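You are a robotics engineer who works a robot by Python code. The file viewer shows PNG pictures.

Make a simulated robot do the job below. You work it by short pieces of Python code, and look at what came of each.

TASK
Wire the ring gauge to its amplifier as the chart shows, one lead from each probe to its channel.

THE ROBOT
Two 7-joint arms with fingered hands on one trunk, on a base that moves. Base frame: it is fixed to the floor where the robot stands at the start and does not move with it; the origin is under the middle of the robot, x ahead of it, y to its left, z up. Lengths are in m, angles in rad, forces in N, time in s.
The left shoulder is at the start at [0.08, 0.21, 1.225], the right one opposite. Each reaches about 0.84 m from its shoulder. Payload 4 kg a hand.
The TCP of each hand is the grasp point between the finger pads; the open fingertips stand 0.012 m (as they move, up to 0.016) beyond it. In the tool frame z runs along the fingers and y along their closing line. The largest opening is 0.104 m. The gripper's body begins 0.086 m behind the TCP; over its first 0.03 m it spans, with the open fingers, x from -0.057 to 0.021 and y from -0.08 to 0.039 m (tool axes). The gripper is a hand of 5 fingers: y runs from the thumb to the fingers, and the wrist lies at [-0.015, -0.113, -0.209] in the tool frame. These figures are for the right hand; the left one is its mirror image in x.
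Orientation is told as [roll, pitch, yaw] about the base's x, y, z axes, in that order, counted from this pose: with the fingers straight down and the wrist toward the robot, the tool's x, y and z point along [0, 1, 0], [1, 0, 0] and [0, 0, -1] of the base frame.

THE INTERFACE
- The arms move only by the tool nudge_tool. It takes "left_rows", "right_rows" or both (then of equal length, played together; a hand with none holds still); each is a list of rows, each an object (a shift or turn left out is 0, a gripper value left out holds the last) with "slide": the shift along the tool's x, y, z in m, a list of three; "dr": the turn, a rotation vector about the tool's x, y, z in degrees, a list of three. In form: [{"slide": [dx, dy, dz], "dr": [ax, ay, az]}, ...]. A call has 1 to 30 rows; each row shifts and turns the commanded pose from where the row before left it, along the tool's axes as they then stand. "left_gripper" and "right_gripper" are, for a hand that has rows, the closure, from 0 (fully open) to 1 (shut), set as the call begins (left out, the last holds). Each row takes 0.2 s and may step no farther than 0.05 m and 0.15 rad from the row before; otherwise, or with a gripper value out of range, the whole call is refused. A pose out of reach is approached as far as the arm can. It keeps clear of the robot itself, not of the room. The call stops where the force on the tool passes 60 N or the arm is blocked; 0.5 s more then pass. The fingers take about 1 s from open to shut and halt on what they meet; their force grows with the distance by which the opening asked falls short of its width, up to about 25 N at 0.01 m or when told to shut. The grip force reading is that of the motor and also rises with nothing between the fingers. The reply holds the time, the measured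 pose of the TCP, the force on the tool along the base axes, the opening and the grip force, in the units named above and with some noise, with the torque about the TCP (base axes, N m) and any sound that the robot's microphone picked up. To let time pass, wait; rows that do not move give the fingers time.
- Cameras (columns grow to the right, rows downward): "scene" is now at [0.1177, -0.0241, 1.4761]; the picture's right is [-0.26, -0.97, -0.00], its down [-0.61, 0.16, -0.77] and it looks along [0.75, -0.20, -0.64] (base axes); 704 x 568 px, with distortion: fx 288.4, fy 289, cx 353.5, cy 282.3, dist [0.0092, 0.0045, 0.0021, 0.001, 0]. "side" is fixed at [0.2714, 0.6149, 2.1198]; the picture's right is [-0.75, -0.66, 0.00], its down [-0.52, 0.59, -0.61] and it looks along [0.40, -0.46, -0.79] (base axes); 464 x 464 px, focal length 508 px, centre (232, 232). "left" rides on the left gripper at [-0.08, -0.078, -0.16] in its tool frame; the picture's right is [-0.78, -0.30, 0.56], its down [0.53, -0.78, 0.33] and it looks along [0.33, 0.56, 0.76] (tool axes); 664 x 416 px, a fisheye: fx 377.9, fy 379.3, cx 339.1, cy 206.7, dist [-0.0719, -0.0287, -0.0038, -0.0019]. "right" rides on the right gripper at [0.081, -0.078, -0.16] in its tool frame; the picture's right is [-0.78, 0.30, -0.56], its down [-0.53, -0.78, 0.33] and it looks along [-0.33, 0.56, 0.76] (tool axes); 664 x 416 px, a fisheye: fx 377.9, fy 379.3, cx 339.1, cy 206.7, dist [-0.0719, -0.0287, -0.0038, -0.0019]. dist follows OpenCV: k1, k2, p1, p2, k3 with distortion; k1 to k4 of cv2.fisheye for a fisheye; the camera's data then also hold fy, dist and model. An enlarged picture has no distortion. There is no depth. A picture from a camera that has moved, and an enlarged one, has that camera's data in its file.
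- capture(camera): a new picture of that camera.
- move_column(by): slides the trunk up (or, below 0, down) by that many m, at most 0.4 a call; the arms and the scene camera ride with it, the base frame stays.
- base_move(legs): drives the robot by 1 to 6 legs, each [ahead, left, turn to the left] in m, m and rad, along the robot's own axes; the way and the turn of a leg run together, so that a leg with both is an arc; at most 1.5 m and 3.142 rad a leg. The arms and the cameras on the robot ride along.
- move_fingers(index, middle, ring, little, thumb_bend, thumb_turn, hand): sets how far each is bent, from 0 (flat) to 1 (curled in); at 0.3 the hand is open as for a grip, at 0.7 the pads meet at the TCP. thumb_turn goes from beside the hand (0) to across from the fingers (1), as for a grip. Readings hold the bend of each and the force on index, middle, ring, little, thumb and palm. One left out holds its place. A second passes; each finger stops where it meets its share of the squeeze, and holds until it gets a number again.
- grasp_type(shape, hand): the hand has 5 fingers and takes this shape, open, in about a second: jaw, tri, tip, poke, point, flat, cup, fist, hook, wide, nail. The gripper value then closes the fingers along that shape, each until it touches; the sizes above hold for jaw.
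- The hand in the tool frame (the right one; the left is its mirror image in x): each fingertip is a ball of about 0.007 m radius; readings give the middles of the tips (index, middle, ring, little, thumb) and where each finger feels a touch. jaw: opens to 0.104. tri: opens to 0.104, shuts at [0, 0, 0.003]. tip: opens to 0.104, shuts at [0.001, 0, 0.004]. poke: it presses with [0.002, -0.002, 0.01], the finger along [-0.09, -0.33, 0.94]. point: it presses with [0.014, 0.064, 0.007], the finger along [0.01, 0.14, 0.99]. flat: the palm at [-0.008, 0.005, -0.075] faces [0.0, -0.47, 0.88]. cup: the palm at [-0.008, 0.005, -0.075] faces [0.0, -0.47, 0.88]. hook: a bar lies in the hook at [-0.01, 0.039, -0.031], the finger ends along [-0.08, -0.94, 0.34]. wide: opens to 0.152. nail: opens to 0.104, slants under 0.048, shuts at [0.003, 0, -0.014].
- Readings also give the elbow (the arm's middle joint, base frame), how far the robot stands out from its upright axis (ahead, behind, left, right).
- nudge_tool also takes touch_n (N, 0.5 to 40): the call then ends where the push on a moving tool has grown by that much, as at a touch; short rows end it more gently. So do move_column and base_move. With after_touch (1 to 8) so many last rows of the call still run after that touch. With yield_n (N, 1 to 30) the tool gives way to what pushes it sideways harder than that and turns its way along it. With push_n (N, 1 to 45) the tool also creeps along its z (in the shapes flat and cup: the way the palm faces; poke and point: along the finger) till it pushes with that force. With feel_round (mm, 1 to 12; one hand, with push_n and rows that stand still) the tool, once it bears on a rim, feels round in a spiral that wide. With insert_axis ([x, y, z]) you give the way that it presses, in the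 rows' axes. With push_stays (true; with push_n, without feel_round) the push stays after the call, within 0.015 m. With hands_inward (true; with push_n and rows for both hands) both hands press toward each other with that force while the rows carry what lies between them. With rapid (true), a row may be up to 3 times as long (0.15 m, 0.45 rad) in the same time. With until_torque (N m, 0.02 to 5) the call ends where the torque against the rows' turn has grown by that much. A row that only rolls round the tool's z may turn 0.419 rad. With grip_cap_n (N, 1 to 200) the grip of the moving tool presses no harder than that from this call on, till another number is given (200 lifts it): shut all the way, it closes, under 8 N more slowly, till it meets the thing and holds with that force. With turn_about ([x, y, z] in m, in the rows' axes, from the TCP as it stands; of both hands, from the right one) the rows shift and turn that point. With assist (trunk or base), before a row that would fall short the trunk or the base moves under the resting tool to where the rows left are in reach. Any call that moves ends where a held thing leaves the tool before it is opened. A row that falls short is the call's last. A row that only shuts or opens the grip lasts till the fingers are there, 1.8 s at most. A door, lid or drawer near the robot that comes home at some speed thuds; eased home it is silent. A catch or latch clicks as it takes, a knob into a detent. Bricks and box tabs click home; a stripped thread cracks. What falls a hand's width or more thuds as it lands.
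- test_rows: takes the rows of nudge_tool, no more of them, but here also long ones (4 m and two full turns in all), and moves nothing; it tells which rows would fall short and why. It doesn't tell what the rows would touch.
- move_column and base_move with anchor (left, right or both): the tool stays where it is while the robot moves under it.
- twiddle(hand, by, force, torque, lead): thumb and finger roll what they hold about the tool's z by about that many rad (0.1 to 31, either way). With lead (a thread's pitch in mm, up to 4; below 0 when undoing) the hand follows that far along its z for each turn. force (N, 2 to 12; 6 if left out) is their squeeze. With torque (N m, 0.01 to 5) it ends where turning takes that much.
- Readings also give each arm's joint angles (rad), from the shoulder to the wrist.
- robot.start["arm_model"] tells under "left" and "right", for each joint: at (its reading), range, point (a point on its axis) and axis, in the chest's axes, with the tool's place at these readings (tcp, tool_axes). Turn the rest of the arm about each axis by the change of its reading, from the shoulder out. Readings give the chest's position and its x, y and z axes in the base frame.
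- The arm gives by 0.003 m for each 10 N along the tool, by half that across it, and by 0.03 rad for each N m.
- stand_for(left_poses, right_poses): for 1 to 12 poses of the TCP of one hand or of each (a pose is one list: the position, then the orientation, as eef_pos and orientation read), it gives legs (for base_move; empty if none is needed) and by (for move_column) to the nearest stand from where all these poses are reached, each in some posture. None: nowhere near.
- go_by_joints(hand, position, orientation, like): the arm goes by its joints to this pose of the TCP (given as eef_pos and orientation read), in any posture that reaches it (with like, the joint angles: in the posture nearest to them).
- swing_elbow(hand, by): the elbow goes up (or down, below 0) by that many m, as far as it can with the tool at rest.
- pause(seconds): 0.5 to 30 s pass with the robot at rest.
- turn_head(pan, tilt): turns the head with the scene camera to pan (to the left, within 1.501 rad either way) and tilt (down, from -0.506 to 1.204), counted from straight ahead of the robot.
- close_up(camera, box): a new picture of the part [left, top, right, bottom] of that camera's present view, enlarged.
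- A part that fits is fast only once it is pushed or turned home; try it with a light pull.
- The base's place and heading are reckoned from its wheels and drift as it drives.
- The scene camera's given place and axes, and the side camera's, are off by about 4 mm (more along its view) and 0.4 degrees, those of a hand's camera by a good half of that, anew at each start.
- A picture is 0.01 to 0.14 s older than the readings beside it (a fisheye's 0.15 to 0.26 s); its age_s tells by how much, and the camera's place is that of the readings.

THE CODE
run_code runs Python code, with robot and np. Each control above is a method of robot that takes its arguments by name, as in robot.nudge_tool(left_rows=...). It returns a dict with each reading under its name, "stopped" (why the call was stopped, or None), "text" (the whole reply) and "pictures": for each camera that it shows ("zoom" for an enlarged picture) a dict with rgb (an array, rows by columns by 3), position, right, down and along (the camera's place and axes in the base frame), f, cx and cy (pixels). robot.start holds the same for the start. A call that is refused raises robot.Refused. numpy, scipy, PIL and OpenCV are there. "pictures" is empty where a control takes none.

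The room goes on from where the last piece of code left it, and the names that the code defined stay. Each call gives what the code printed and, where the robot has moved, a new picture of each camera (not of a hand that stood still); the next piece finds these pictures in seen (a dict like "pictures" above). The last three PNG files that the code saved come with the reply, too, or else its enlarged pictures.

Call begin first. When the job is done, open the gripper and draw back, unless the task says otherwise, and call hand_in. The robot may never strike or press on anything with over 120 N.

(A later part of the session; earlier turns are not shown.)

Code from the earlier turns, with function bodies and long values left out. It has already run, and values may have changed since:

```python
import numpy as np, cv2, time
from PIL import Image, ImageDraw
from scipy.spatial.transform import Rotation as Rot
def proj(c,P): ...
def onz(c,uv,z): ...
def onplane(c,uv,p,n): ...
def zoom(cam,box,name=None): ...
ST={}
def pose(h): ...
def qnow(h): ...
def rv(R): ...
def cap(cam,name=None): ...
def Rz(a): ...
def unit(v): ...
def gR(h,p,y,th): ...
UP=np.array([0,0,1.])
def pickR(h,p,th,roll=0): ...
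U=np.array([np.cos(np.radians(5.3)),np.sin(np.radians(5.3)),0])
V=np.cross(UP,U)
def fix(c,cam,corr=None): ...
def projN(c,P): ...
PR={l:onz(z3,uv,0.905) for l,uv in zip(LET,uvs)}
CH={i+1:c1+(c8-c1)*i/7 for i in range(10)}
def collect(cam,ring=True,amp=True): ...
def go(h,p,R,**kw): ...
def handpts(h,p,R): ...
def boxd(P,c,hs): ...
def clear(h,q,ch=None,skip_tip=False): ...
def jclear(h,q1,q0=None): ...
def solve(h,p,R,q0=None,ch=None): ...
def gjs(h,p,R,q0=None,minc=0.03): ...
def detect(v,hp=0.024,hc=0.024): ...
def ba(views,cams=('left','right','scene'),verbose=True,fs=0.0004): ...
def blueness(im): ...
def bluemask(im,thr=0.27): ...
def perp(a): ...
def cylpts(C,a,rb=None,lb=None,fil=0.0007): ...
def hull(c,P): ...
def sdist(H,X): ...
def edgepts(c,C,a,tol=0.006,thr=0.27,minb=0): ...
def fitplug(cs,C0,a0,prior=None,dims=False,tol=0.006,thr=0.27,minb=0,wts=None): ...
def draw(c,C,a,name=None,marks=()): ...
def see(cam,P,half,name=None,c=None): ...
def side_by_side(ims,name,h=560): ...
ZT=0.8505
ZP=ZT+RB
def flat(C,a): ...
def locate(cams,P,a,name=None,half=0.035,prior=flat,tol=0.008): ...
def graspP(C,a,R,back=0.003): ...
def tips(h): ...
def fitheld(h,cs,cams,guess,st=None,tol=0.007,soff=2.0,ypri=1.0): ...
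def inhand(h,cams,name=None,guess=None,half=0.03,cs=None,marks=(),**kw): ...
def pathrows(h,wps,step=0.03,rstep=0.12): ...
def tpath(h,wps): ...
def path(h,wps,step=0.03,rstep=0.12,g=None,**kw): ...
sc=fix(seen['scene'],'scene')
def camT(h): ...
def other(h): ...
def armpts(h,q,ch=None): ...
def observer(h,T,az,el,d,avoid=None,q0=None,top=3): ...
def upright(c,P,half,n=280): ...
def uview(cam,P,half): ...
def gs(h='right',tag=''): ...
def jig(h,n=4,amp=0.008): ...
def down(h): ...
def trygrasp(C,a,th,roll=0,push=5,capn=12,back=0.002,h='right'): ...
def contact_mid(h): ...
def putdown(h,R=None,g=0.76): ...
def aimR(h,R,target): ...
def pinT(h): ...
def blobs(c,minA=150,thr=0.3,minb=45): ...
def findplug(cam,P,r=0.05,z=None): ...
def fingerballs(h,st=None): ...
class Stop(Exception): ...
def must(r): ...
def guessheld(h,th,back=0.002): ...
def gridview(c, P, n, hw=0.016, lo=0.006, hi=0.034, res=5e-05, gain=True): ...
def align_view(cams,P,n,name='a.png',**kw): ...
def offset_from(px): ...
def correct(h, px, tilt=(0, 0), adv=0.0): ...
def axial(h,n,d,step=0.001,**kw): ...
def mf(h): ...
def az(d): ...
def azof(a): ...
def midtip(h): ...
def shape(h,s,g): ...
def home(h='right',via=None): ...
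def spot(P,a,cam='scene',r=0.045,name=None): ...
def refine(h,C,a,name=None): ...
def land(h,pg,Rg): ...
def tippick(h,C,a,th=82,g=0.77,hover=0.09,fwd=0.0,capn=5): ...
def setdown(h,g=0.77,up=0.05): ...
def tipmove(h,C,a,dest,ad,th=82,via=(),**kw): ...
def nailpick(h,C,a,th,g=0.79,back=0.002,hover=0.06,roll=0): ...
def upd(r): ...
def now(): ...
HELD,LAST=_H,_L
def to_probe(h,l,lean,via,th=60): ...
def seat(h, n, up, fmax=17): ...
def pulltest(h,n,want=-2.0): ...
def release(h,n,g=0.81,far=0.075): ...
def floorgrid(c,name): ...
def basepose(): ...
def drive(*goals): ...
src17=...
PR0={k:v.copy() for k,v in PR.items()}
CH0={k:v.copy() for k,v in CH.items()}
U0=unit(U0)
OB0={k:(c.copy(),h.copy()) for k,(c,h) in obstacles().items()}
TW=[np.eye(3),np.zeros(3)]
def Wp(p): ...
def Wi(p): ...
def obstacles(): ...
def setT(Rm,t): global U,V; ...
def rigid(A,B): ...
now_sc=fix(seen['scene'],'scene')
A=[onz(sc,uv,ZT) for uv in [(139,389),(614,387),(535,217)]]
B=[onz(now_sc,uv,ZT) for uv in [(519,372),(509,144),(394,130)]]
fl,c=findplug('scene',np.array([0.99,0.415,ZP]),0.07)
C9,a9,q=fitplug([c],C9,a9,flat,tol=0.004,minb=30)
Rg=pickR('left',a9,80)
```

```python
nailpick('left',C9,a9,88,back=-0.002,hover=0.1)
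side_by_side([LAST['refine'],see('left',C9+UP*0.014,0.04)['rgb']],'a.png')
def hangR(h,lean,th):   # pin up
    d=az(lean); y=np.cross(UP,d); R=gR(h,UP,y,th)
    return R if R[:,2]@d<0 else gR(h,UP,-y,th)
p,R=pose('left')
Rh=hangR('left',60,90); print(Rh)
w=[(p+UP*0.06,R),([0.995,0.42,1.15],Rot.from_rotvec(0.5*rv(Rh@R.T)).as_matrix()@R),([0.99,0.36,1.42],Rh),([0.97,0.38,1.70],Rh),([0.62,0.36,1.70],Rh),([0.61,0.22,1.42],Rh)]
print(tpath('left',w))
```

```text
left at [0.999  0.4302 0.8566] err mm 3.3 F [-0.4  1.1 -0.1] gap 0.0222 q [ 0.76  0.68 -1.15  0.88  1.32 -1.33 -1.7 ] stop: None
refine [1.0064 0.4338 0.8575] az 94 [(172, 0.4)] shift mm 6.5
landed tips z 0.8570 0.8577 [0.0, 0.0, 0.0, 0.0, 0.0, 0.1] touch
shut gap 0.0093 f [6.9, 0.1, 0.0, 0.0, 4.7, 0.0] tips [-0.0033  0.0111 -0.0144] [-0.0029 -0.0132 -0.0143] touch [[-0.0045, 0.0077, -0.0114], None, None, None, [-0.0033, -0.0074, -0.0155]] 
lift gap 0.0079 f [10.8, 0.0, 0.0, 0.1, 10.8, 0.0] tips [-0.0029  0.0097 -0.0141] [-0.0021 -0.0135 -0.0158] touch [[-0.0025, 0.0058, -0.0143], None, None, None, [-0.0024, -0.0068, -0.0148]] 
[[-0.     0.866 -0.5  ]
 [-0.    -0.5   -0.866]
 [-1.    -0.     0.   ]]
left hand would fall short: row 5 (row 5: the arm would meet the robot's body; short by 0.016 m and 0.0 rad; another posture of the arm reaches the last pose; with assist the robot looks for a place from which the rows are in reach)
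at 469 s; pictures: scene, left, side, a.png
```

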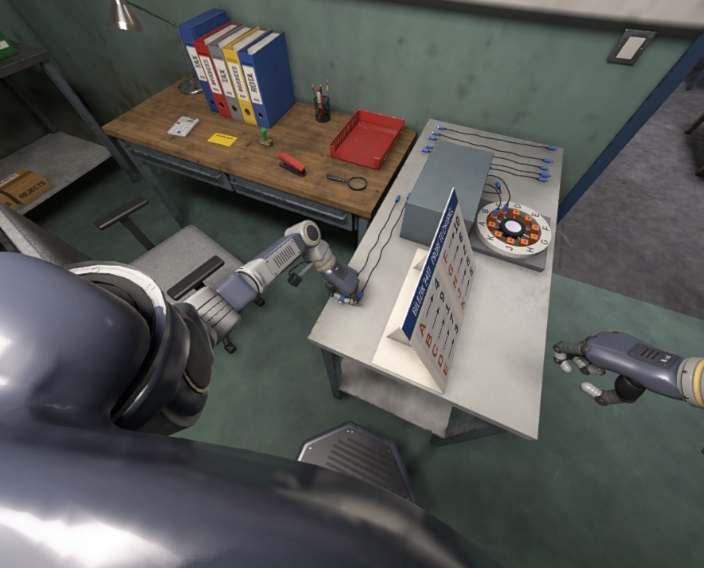

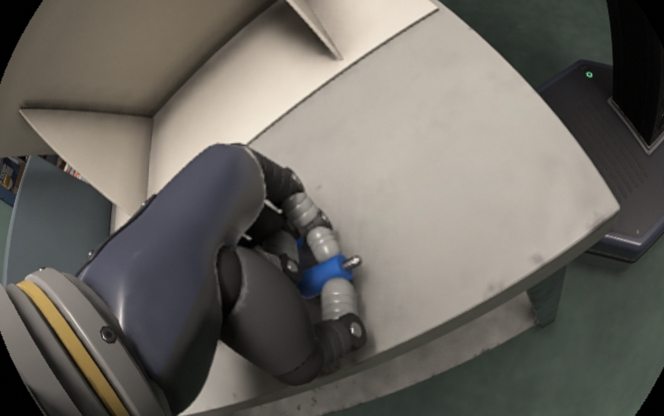

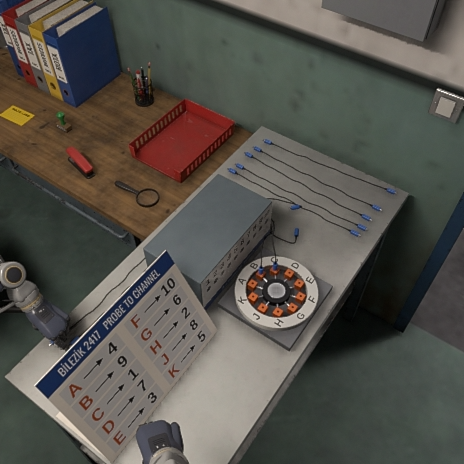

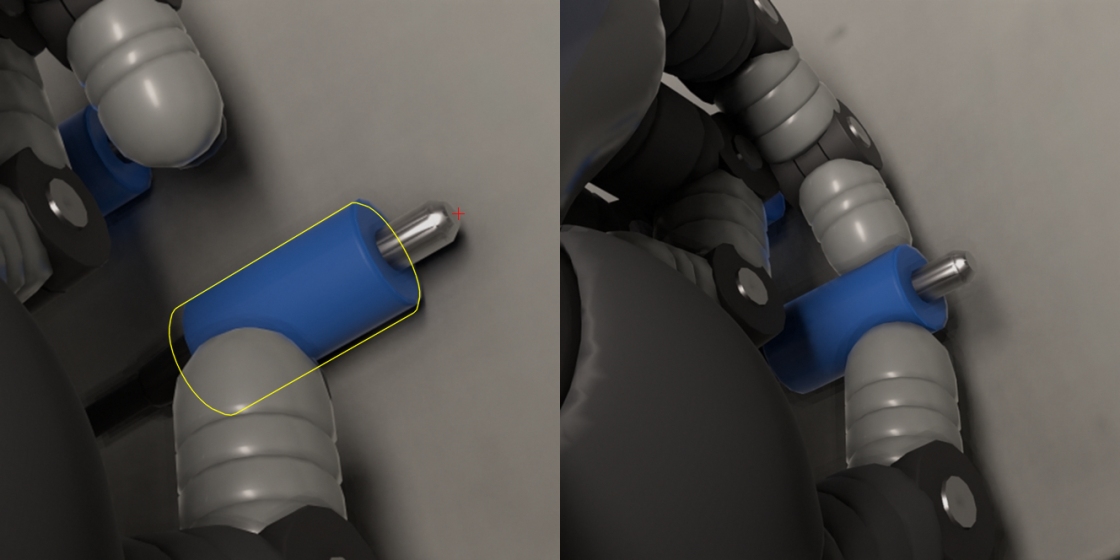

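```python
must(path('left',w[:3],step=0.025,rstep=0.1)); gs('left')
upd(robot.turn_head(pan=0.2,tilt=0.6))
must(path('left',w[3:4],step=0.025)); gs('left')
upd(robot.pause(seconds=1.5)); print(ST['left_mean force']); gs('left')
```

```text
left at [0.989  0.3606 1.419 ] err mm 1.5 F [0.5 0.7 0.3] gap 0.0074 q [ 0.55  0.66 -0.59  2.26 -0.   -1.25  1.92] stop: None
 gap 0.0074 f [10.6, 0.0, 0.0, 0.0, 10.5, 0.0] tips [-0.0029  0.0097 -0.0141] [-0.0034 -0.0126 -0.0147] touch [[-0.0027, 0.0053, -0.0132], None, None, None, [-0.003, -0.0075, -0.0137]] 
left at [0.97   0.3798 1.7019] err mm 1.9 F [ 1.  -0.3  0. ] gap 0.0072 q [ 0.3   1.77 -0.26  1.7   0.3  -1.82  1.92] stop: None
 gap 0.0072 f [10.6, 0.1, 0.0, 0.0, 10.5, 0.0] tips [-0.0051  0.0087 -0.0145] [-0.0026 -0.013  -0.0146] touch [[-0.0032, 0.0044, -0.0125], None, None, None, [-0.0038, -0.008, -0.0136]] 
[-0.03, -0.03, -0.39]
 gap 0.0072 f [10.8, 0.0, 0.0, 0.0, 10.6, 0.1] tips [-0.0051  0.0087 -0.0145] [-0.0026 -0.013  -0.0146] touch [[-0.004, 0.0048, -0.0137], None, None, None, [-0.0045, -0.0081, -0.0142]]
at 485 s; pictures: scene, left, side
```

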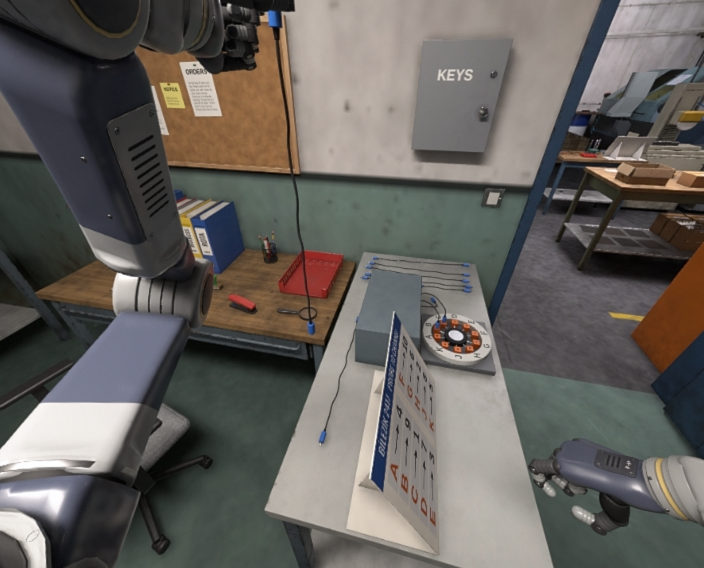

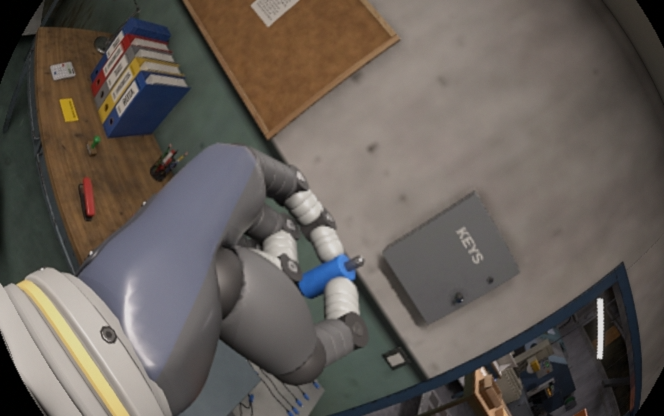

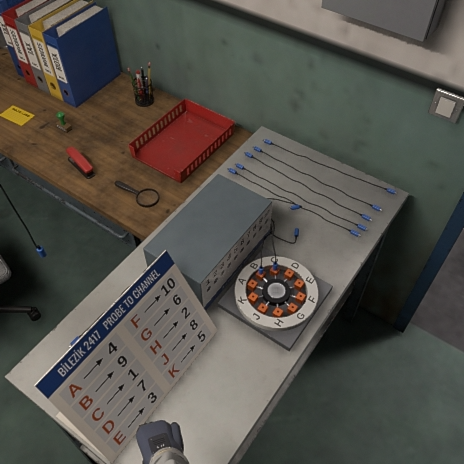

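```python
x,y,t=basepose(); drive((x-0.36,y-0.025,np.degrees(t)))
upd(robot.turn_head(pan=0.3,tilt=0.85)); c=fix(cap('scene','a.png'),'scene'); print(pose('left')[0]); gs('left')
im=c['rgb'].copy()
for P in [[0.444,0.544,ZT],[0.635,0.13,ZT],[0.605,0.51,ZT],[0.55,0.13,ZT],[0.52,0.51,ZT],PR['J']]:
    u=proj(c,P); cv2.drawMarker(im,(int(u[0]),int(u[1])),(255,0,0),cv2.MARKER_CROSS,10,1)
Image.fromarray(im).save('a.png')
```

```text
base [ 0.4085  0.861  -1.506 ] None
[0.6127 0.3544 1.7018]
 gap 0.0074 f [10.8, 0.1, 0.0, 0.0, 10.7, 0.0] tips [-0.0051  0.0087 -0.0145] [-0.0042 -0.0142 -0.0152] touch [[-0.0039, 0.0053, -0.013], None, None, None, [-0.0037, -0.008, -0.0141]]
at 490 s; pictures: scene, right, left, side, a.png
```

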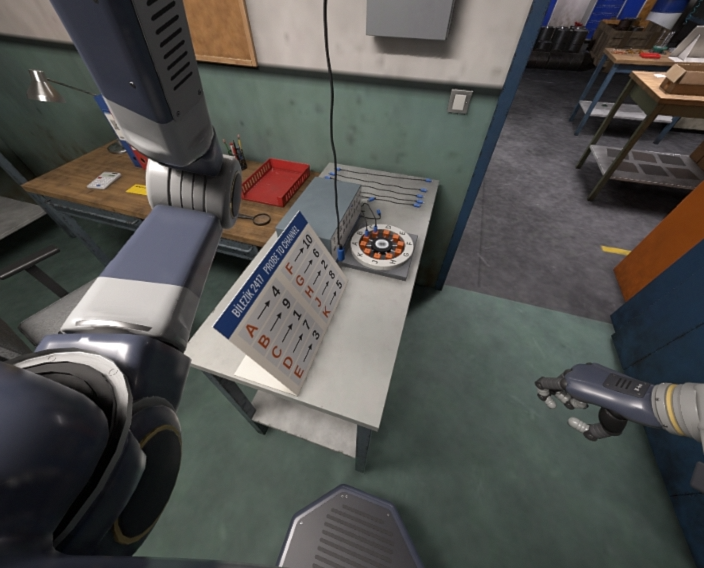

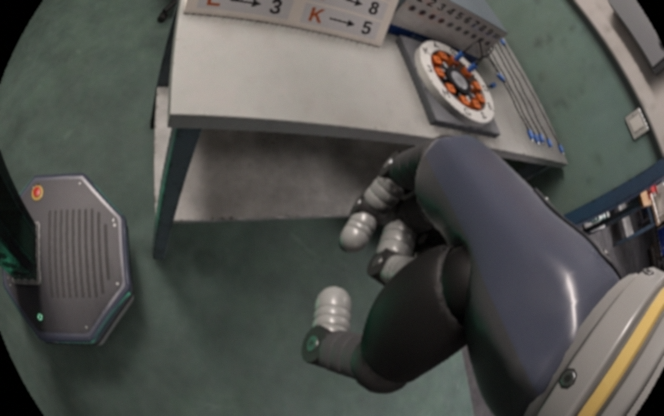

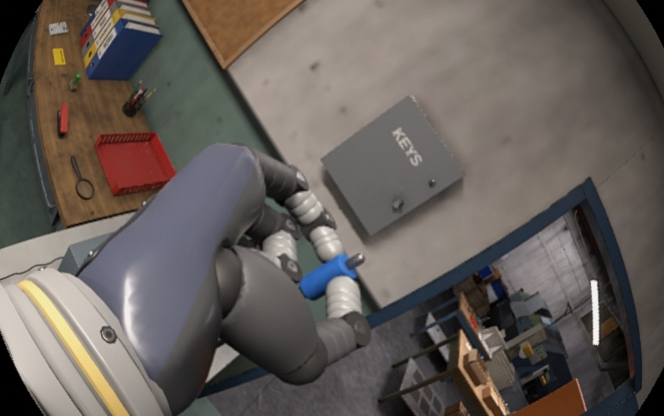

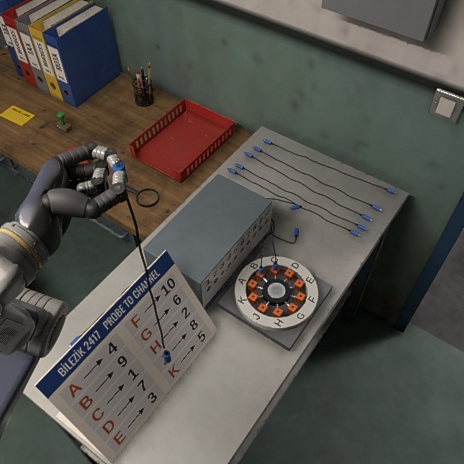

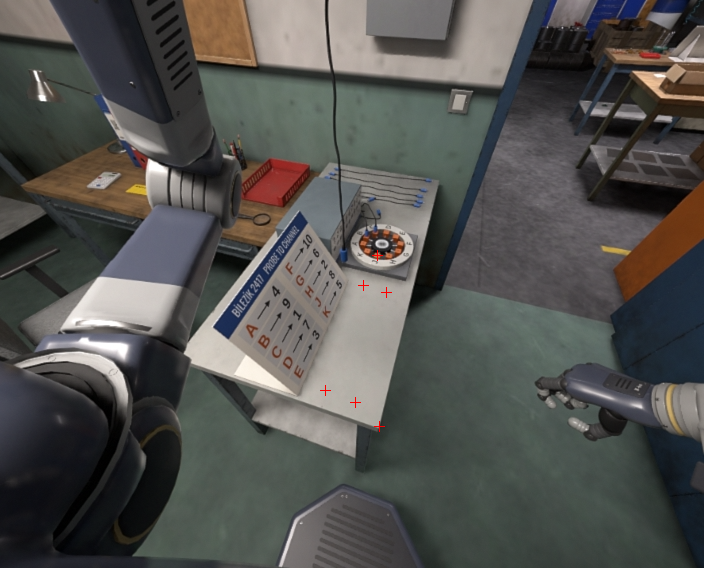

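```python
def slerpR(Ra,Rb,s): return Rot.from_rotvec(s*rv(Rb@Ra.T)).as_matrix()@Ra
def lay_side(far,near):
    Rd=pickR('left',az(160),88); Rh2=hangR('left',75,90); far=np.array(far); near=np.array(near)
    P=lambda s,z: np.r_[far+(near-far)*s,z]
    return [(P(0,1.42),Rh2),(P(0.02,1.335),Rh2),(P(0.3,1.23),Rh2),(P(0.65,1.08),slerpR(Rh2,Rd,0.5)),(P(0.9,0.95),Rd),(P(1,0.87),Rd)]
def stages(h,w,minc=0.015,**kw):
    t=tpath(h,w)
    if 'short' in t: raise Stop(t)
    for i,x in enumerate(w):
        must(path(h,[x],**kw)); c=clear(h,qnow(h),skip_tip=True); print('   clear',c)
        if c[0]<minc and c[1]!='table': raise Stop('close to '+c[1])
w=lay_side([0.635,0.14],[0.60,0.50])
stages('left',w[:1],step=0.025,rstep=0.1); upd(robot.pause(seconds=1.0))
stages('left',w[1:],step=0.022,rstep=0.1); gs('left')
```

```text
left at [0.6355 0.1387 1.4189] err mm 1.8 F [-0.2  0.4  0.1] gap 0.007 q [ 0.27  1.03 -0.68  1.45 -0.42 -1.09  2.39] stop: None
   clear (0.026, 'chart', 6)
left at [0.6335 0.1462 1.3353] err mm 1.3 F [ 0.1  0.1 -1. ] gap 0.0069 q [ 0.31  0.82 -0.75  1.47 -0.62 -0.98  2.56] stop: None
   clear (0.0, 'chart', 6)
Traceback (most recent call last):
  File "code70", line 15, in <module>
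    stages('left',w[1:],step=0.022,rstep=0.1); gs('left')
    ~~~~~~^^^^^^^^^^^^^^^^^^^^^^^^^^^^^^^^^^^
  File "code70", line 12, in stages
    if c[0]<minc and c[1]!='table': raise Stop('close to '+c[1])
                                    ^^^^^^^^^^^^^^^^^^^^^^^^^^^^
Stop: close to chart
at 503 s; pictures: scene, left, side
```

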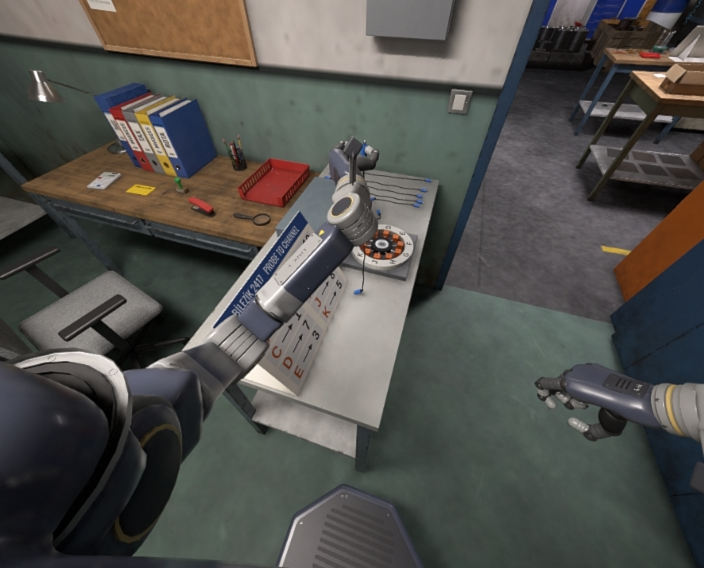

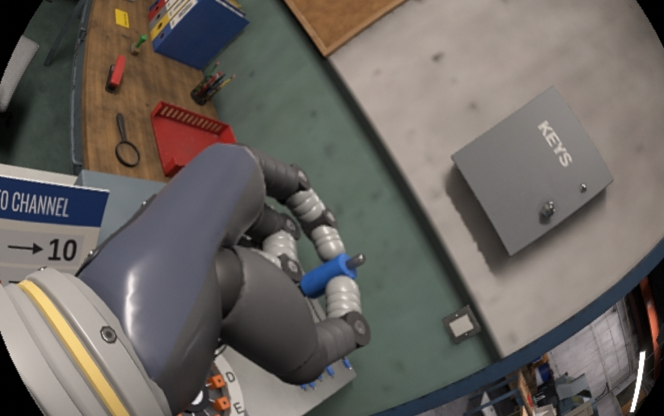

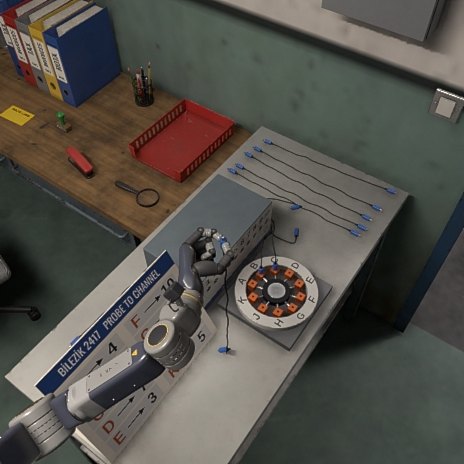

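```python
c=fix(seen['scene'],'scene'); print('cabinet foot',onz(c,(650,460),0),onz(c,(615,340),0),'elbow',ST['left_elbow'],'chart top-left',onplane(c,(213,328),[0,0,1.12],UP),ST['stands out'])
r=upd(robot.base_move(legs=[[0,-0.15,0]],anchor='left')); print(r['stopped'],basepose(),pose('left')[0],ST['left_elbow'],qnow('left'),clear('left',qnow('left'))); gs('left')
print(tpath('left',w[2:]))
```

```text
cabinet foot [-0.7928 -0.0286  0.    ] [-0.773  -0.7125 -0.    ] elbow [0.7149, 0.603, 1.1658] chart top-left [0.809  0.5625 1.12  ] [0.729, 0.27, 0.357, 0.572]
None [ 0.2587  0.85   -1.509 ] [0.6335 0.1469 1.3351] [0.6204, 0.6346, 1.1639] [ 0.656  0.819 -0.723  1.464 -0.298 -0.689  2.321] (0.087, 'chart', 7)
 gap 0.0069 f [9.9, 0.0, 0.0, 0.1, 9.6, 0.0] tips [-0.0048  0.0088 -0.0147] [-0.0039 -0.013  -0.0156] touch [[-0.0054, 0.0041, -0.0123], None, None, None, [-0.0045, -0.0077, -0.0142]] 
every row is in reach
at 508 s; pictures: scene, right, side
```

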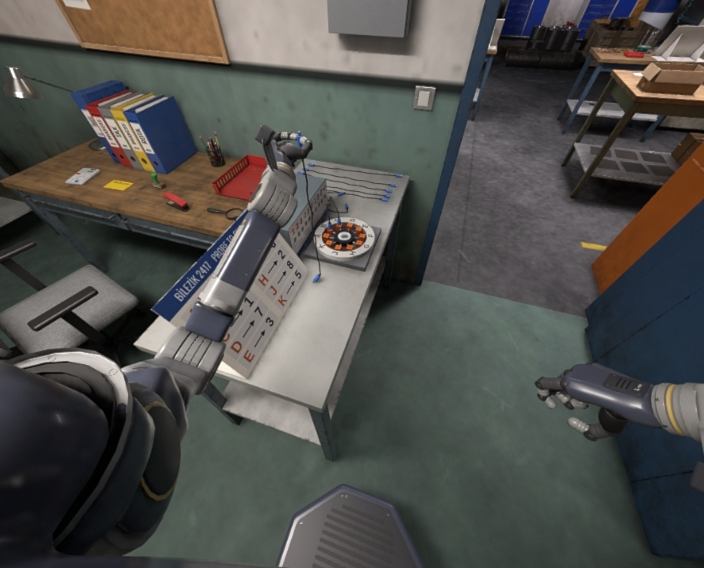

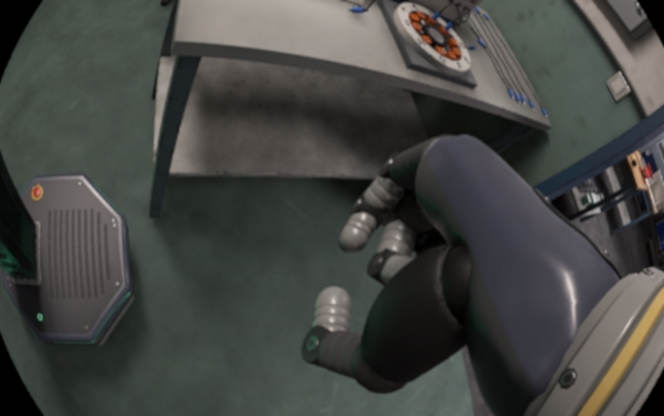

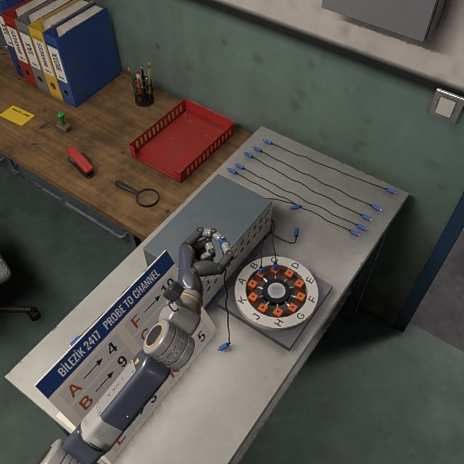

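```python
stages('left',w[2:],step=0.022,rstep=0.1); gs('left')
P9=setdown('left',g=0.79,up=0.06); print(P9)
must(path('left',[(pose('left')[0]+np.array([-0.02,0.0,0.12]),None)]))
see('scene',[0.6,0.33,ZP],0.22,'a.png')
```

```text
left at [0.6241 0.2476 1.2293] err mm 0.9 F [ 0.7 -0.4 -0.4] gap 0.0069 q [ 0.91  0.29 -0.8   1.74 -0.46 -0.45  2.2 ] stop: None
   clear (0.109, 'chart', 2)
left at [0.6106 0.3744 1.0799] err mm 1.7 F [ 1.4 -0.1 -0.2] gap 0.0071 q [ 1.75  1.14 -2.06  1.74  0.37  0.04  1.44] stop: None
   clear (0.022, 'chart', 8)
left at [0.603  0.4639 0.9517] err mm 1.8 F [ 0.5  0.1 -0.1] gap 0.0073 q [ 1.27  1.56 -2.49  1.71  0.2  -0.06  1.3 ] stop: None
   clear (0.033, 'chart', 8)
left at [0.6009 0.5007 0.8693] err mm 1.3 F [ 0.  -0.5  0.3] gap 0.0073 q [ 1.41  1.27 -2.52  1.56  0.06 -0.05  1.15] stop: None
   clear (0.021, 'chartlow', 3)
 gap 0.0073 f [10.6, 0.0, 0.0, 0.0, 10.5, 0.1] tips [-0.0039  0.0103 -0.0136] [-0.0039 -0.013  -0.0156] touch [[-0.0037, 0.0048, -0.0116], None, None, None, [-0.0043, -0.0081, -0.0138]] 
[0.5983 0.5013 0.8597]
left at [0.5809 0.4996 1.0234] err mm 0.9 F [-0.3 -0.4  0. ] gap 0.0219 q [ 1.36  1.79 -2.44  2.01  0.31 -0.12  1.27] stop: None
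at 525 s; pictures: scene, left, side, a.png
```

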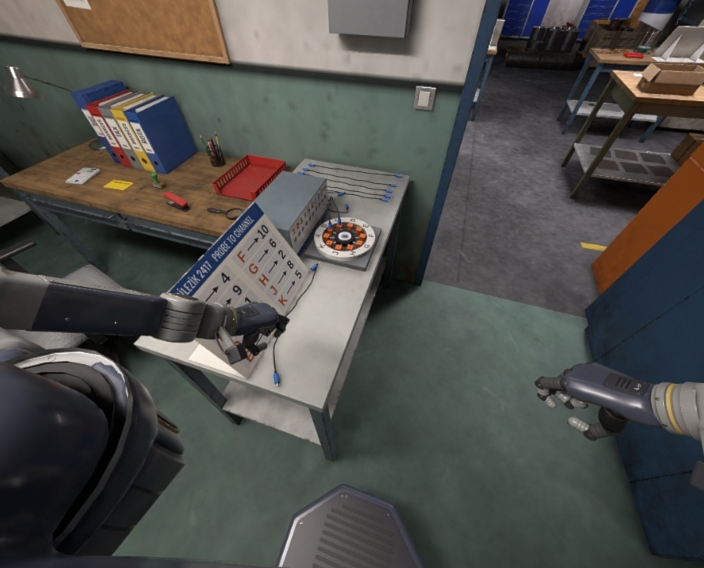

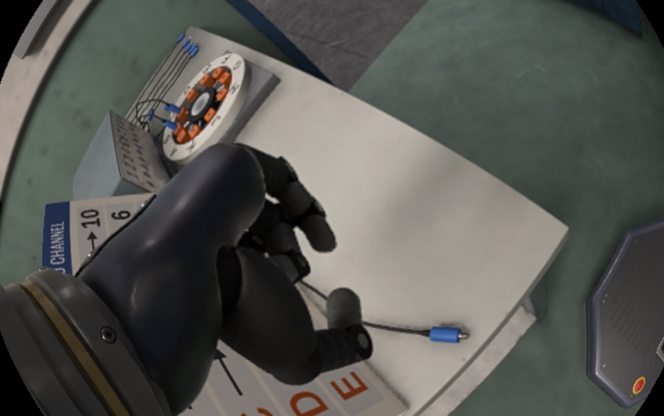

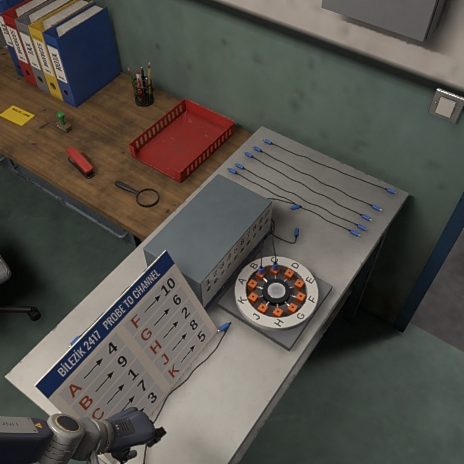

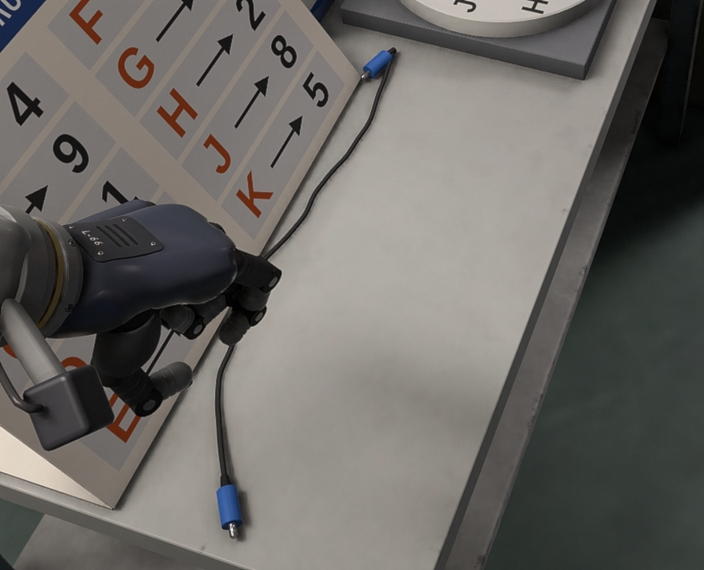

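```python
x,y,t=basepose(); drive((x-0.01,y+0.18,np.degrees(t)))
p,R=pose('left'); print(p)
must(gjs('left',[0.52,0.66,1.2],pickR('left',az(110),85),np.array([1.2,0.6,-1.0,2.0,1.2,-1.7,-0.6])))
drive((0.755,1.06,-86),(0.765,0.885,-86))
upd(robot.turn_head(pan=0.4,tilt=1.0))
C10,a10=spot([0.97,0.40,ZP],V,r=0.06,name='a.png')
```

```text
base [ 0.2512  1.0343 -1.516 ] None
[0.5689 0.6837 1.0247]
plan [ 1.3   1.37 -1.31  1.76  1.95 -1.48 -0.78] e 0.0000 clear (0.108, 'chart', 3)
left gj [0.5199 0.6596 1.1991] q [ 1.34  1.39 -1.32  1.79  1.98 -1.46 -0.79] elbow [0.7558, 0.934, 1.3225] stop None
base [ 0.7641  0.8873 -1.509 ] None
spot [0.9603 0.3934 0.8575] az 92 [(171, 0.59)] others []
at 536 s; pictures: scene, right, left, side, a.png
```

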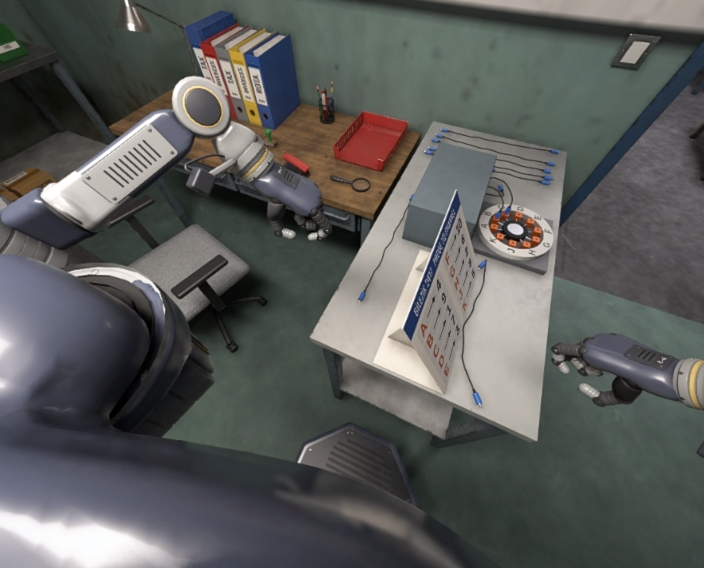

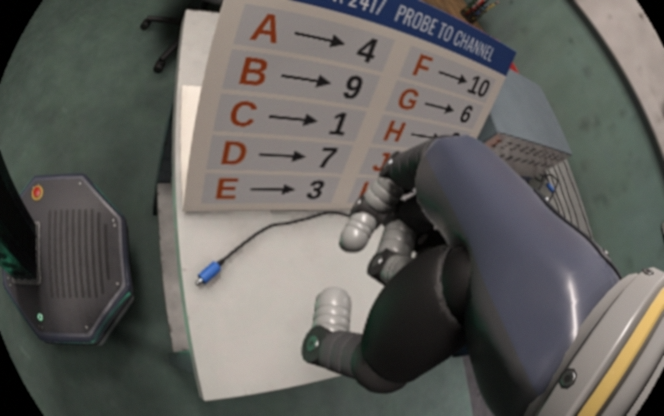

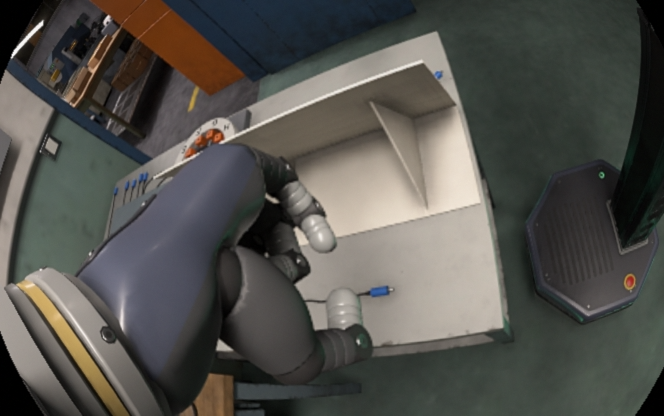

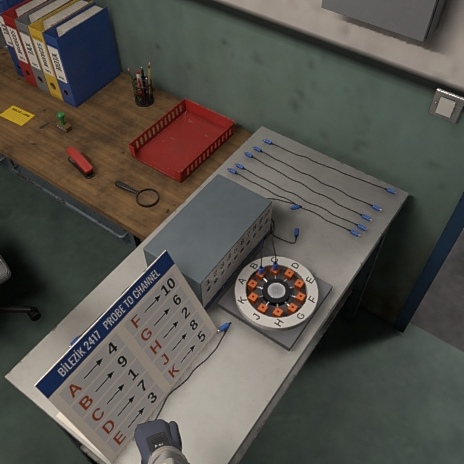

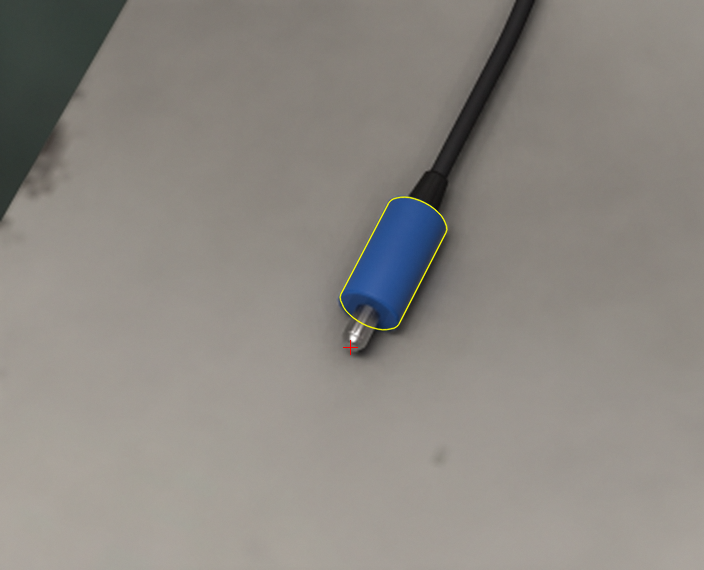

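```python
nailpick('left',C10+np.array([0.005,0,0]),a10,88,back=0.0,hover=0.1)
p,R=pose('left')
w=[(p+np.array([0.02,0,0.06]),R),([0.995,0.42,1.15],slerpR(R,Rh,0.5)),([0.99,0.36,1.42],Rh),([0.97,0.38,1.70],Rh)]
upd(robot.turn_head(pan=0.2,tilt=0.6))
stages('left',w,step=0.025,rstep=0.1); upd(robot.pause(seconds=1.0)); gs('left')
```

```text
left at [0.9638 0.3925 0.8589] err mm 2.0 F [ 0.1 -0.3  1.2] gap 0.0219 q [ 0.58  0.9  -1.49  0.67  1.78 -1.14 -1.72] stop: None
refine [0.9617 0.3895 0.8575] az 93 [(179, 0.63)] shift mm 5.3
landed tips z 0.8557 0.8576 [0.4, 0.0, 0.0, 0.0, 0.0, 0.0] touch
shut gap 0.0107 f [6.3, 0.0, 0.0, 0.1, 4.2, 0.0] tips [-0.004   0.0109 -0.014 ] [-0.0036 -0.0135 -0.0162] touch [[-0.0047, 0.0092, -0.0119], None, None, None, [-0.0031, -0.008, -0.0151]] 
lift gap 0.0079 f [9.7, 0.0, 0.0, 0.1, 9.5, 0.1] tips [-0.0039  0.0102 -0.013 ] [-0.0025 -0.0129 -0.0154] touch [[-0.0039, 0.0054, -0.0122], None, None, None, [-0.0034, -0.0078, -0.0142]] 
left at [0.9808 0.3867 0.9155] err mm 0.8 F [0.  0.9 0. ] gap 0.0076 q [ 0.7   0.98 -1.5   0.86  1.75 -1.21 -1.59] stop: None
   clear (0.078, 'chart', 0)
left at [0.9946 0.4206 1.1495] err mm 0.9 F [-0.2  0.9 -0.5] gap 0.0082 q [ 1.53  0.68 -1.4   1.59  2.03 -1.03 -0.71] stop: None
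   clear (0.184, 'chart', 0)
left at [0.9887 0.3604 1.4211] err mm 1.7 F [ 0.3 -0.3 -0.1] gap 0.0079 q [ 0.71  0.73 -0.77  2.26  0.01 -1.25  2.05] stop: None
   clear (0.218, 'chart', 7)
left at [0.9705 0.3806 1.6992] err mm 1.1 F [-0.5 -0.3 -0.3] gap 0.0079 q [ 0.43  1.77 -0.35  1.74  0.42 -1.77  2.04] stop: None
   clear (0.344, 'chart', 6)
 gap 0.0079 f [9.6, 0.0, 0.0, 0.0, 9.7, 0.0] tips [-0.0049  0.0093 -0.0139] [-0.0049 -0.0139 -0.0147] touch [[-0.0054, 0.0047, -0.0137], None, None, None, [-0.0033, -0.0074, -0.0141]]
at 561 s; pictures: scene, left, side, 657_zoom.png
```

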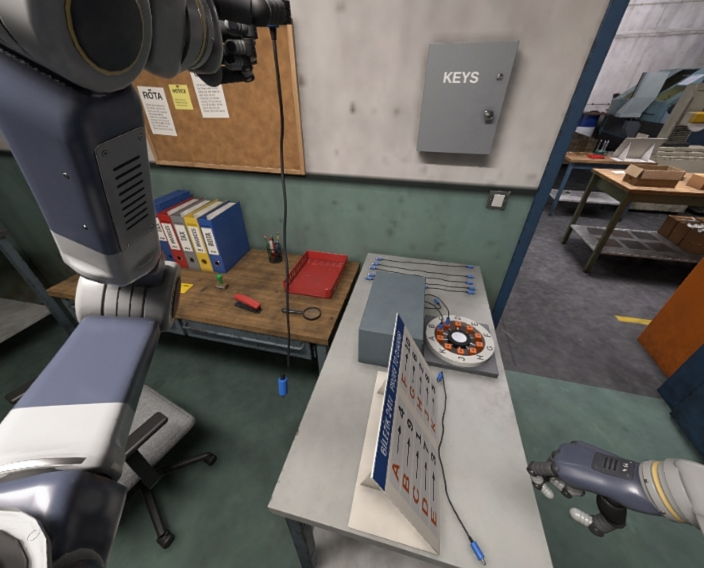

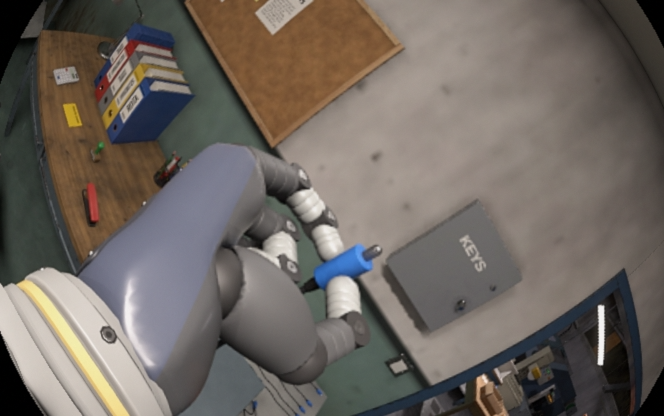

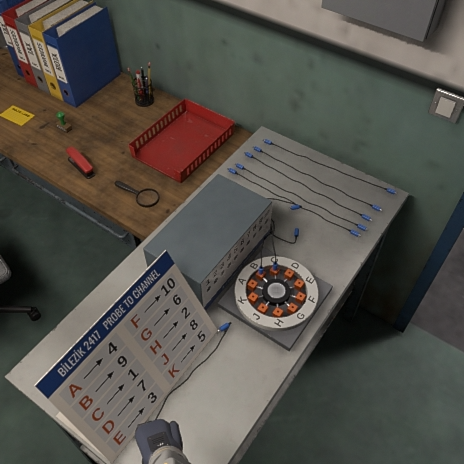

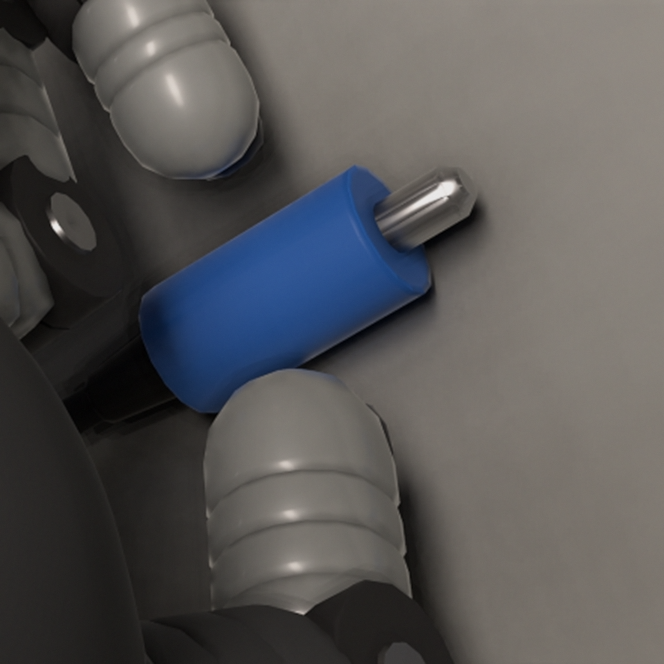

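```python
x,y,t=basepose(); drive((x-0.44,y-0.03,np.degrees(t)))
upd(robot.turn_head(pan=0.3,tilt=0.9)); c=fix(cap('scene'),'scene'); gs('left')
fl,_=findplug('scene',np.array([0.58,0.51,ZP]),0.07); print(fl[0],pose('left')[0])
Rd=pickR('left',az(100),88); Rh2=hangR('left',25,90)
far=np.array([0.545,0.085]); near=np.array([0.505,0.475])
Pl=lambda s,z: np.r_[far+(near-far)*s,z]
w=[(Pl(0.25,1.52),Rh2),(Pl(0,1.40),Rh2),(Pl(0.25,1.345),Rh2),(Pl(0.5,1.24),Rh2),(Pl(0.78,1.09),slerpR(Rh2,Rd,0.5)),(Pl(0.95,0.95),Rd),(Pl(1,0.87),Rd)]
print(tpath('left',w))
im=c['rgb'].copy()
for P in [np.r_[far,ZT],np.r_[near,ZT]]:
    u=proj(c,P); cv2.drawMarker(im,(int(u[0]),int(u[1])),(255,0,0),cv2.MARKER_CROSS,10,1)
Image.fromarray(im).save('a.png')
```

```text
base [ 0.3169  0.8561 -1.516 ] None
 gap 0.0075 f [10.3, 0.0, 0.0, 0.0, 10.1, 0.0] tips [-0.0039  0.0104 -0.0144] [-0.0051 -0.0125 -0.0152] touch [[-0.0036, 0.0055, -0.0127], None, None, None, [-0.0049, -0.0074, -0.0133]] 
(array([0.5818, 0.5244, 0.8575]), array([-0.6157,  0.788 ,  0.    ])) [0.5261 0.3513 1.6984]
every row is in reach
at 572 s; pictures: scene, right, left, side, a.png
```

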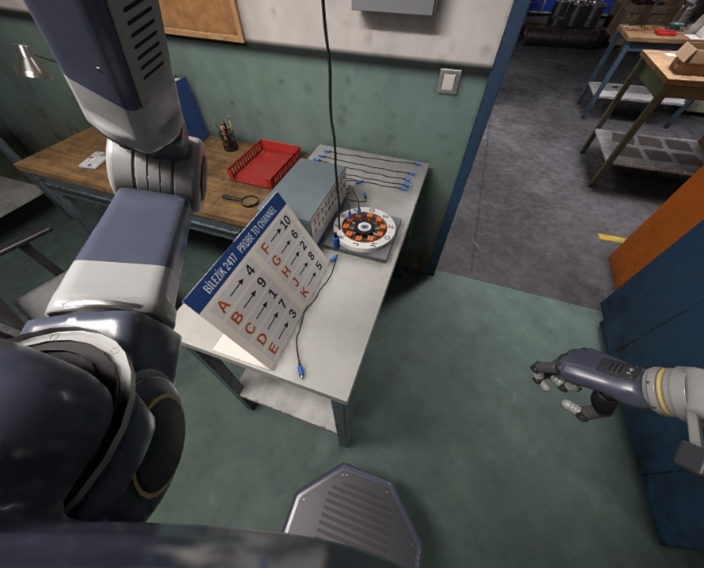

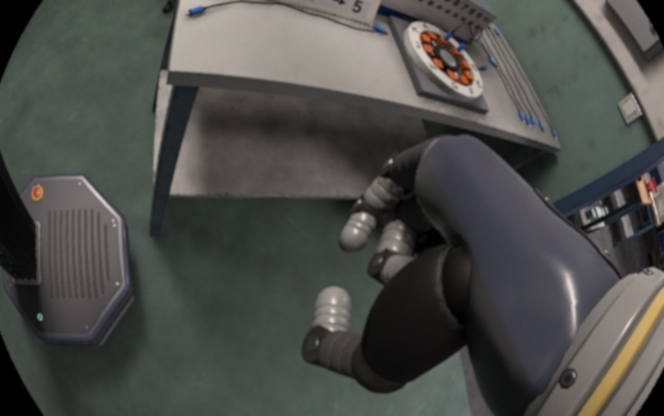

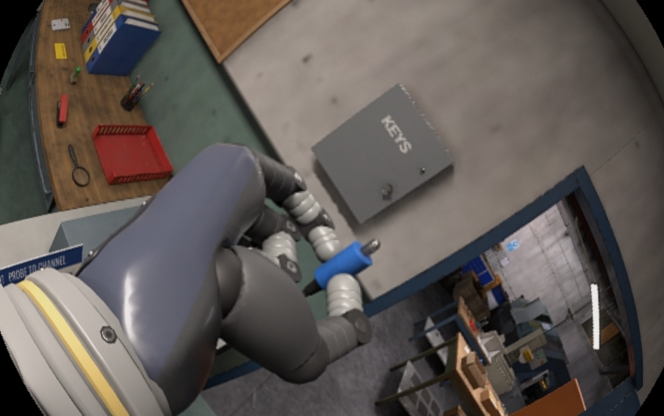

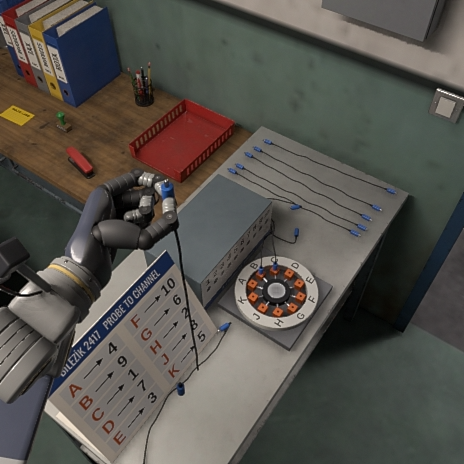

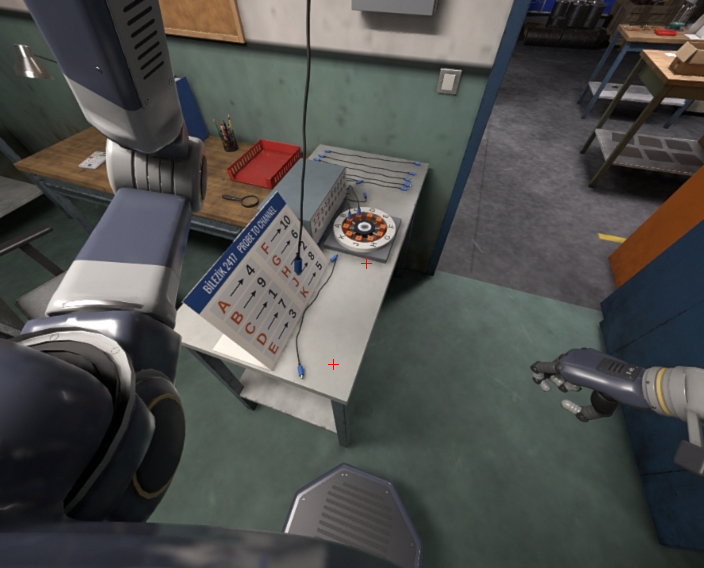

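```python
far=np.array([0.55,0.11]); near=np.array([0.505,0.485])
w=[(Pl(0.25,1.52),Rh2),(Pl(0,1.40),Rh2),(Pl(0.25,1.345),Rh2),(Pl(0.5,1.24),Rh2),(Pl(0.78,1.09),slerpR(Rh2,Rd,0.5)),(Pl(0.95,0.95),Rd),(Pl(1,0.87),Rd)]
stages('left',w,step=0.02,rstep=0.1); gs('left')
P10=setdown('left',g=0.79,up=0.06); print(P10)
must(path('left',[(pose('left')[0]+np.array([-0.04,0.0,0.16]),None)])); print(clear('left',qnow('left')))
see('scene',[0.6,0.33,ZP],0.22,'a.png')
```

```text
left at [0.5389 0.2036 1.5205] err mm 0.5 F [0.2 0.8 0.1] gap 0.0076 q [ 0.45  1.18 -0.22  1.39  1.06 -1.08  1.19] stop: None
   clear (0.081, 'chart', 6)
left at [0.5501 0.1096 1.4   ] err mm 0.4 F [ 0.1 -0.4 -0.1] gap 0.0077 q [ 0.35  1.1  -0.18  0.98  1.26 -0.85  0.69] stop: None
   clear (0.086, 'chart', 6)
left at [0.5385 0.2031 1.3443] err mm 1.0 F [0.  0.6 0.1] gap 0.0077 q [ 0.45  0.74 -0.22  1.45  1.2  -0.91  0.78] stop: None
   clear (0.075, 'chart', 6)
left at [0.5274 0.2969 1.2407] err mm 0.9 F [-0.1 -0.3 -0.1] gap 0.0077 q [ 0.54  0.28 -0.19  1.72  1.3  -0.95  0.53] stop: None
   clear (0.07, 'chart', 8)
left at [0.5129 0.4045 1.0906] err mm 2.9 F [ 0.9  0.6 -0.9] gap 0.0077 q [ 0.68  0.36 -0.25  1.42  1.39 -1.66 -0.63] stop: None
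   clear (-0.01, 'chart', 8)
Traceback (most recent call last):
  File "code76", line 4, in <module>
    stages('left',w,step=0.02,rstep=0.1); gs('left')
    ~~~~~~^^^^^^^^^^^^^^^^^^^^^^^^^^^^^^
  File "code70", line 12, in stages
    if c[0]<minc and c[1]!='table': raise Stop('close to '+c[1])
                                    ^^^^^^^^^^^^^^^^^^^^^^^^^^^^
Stop: close to chart
at 592 s; pictures: scene, left, side
```

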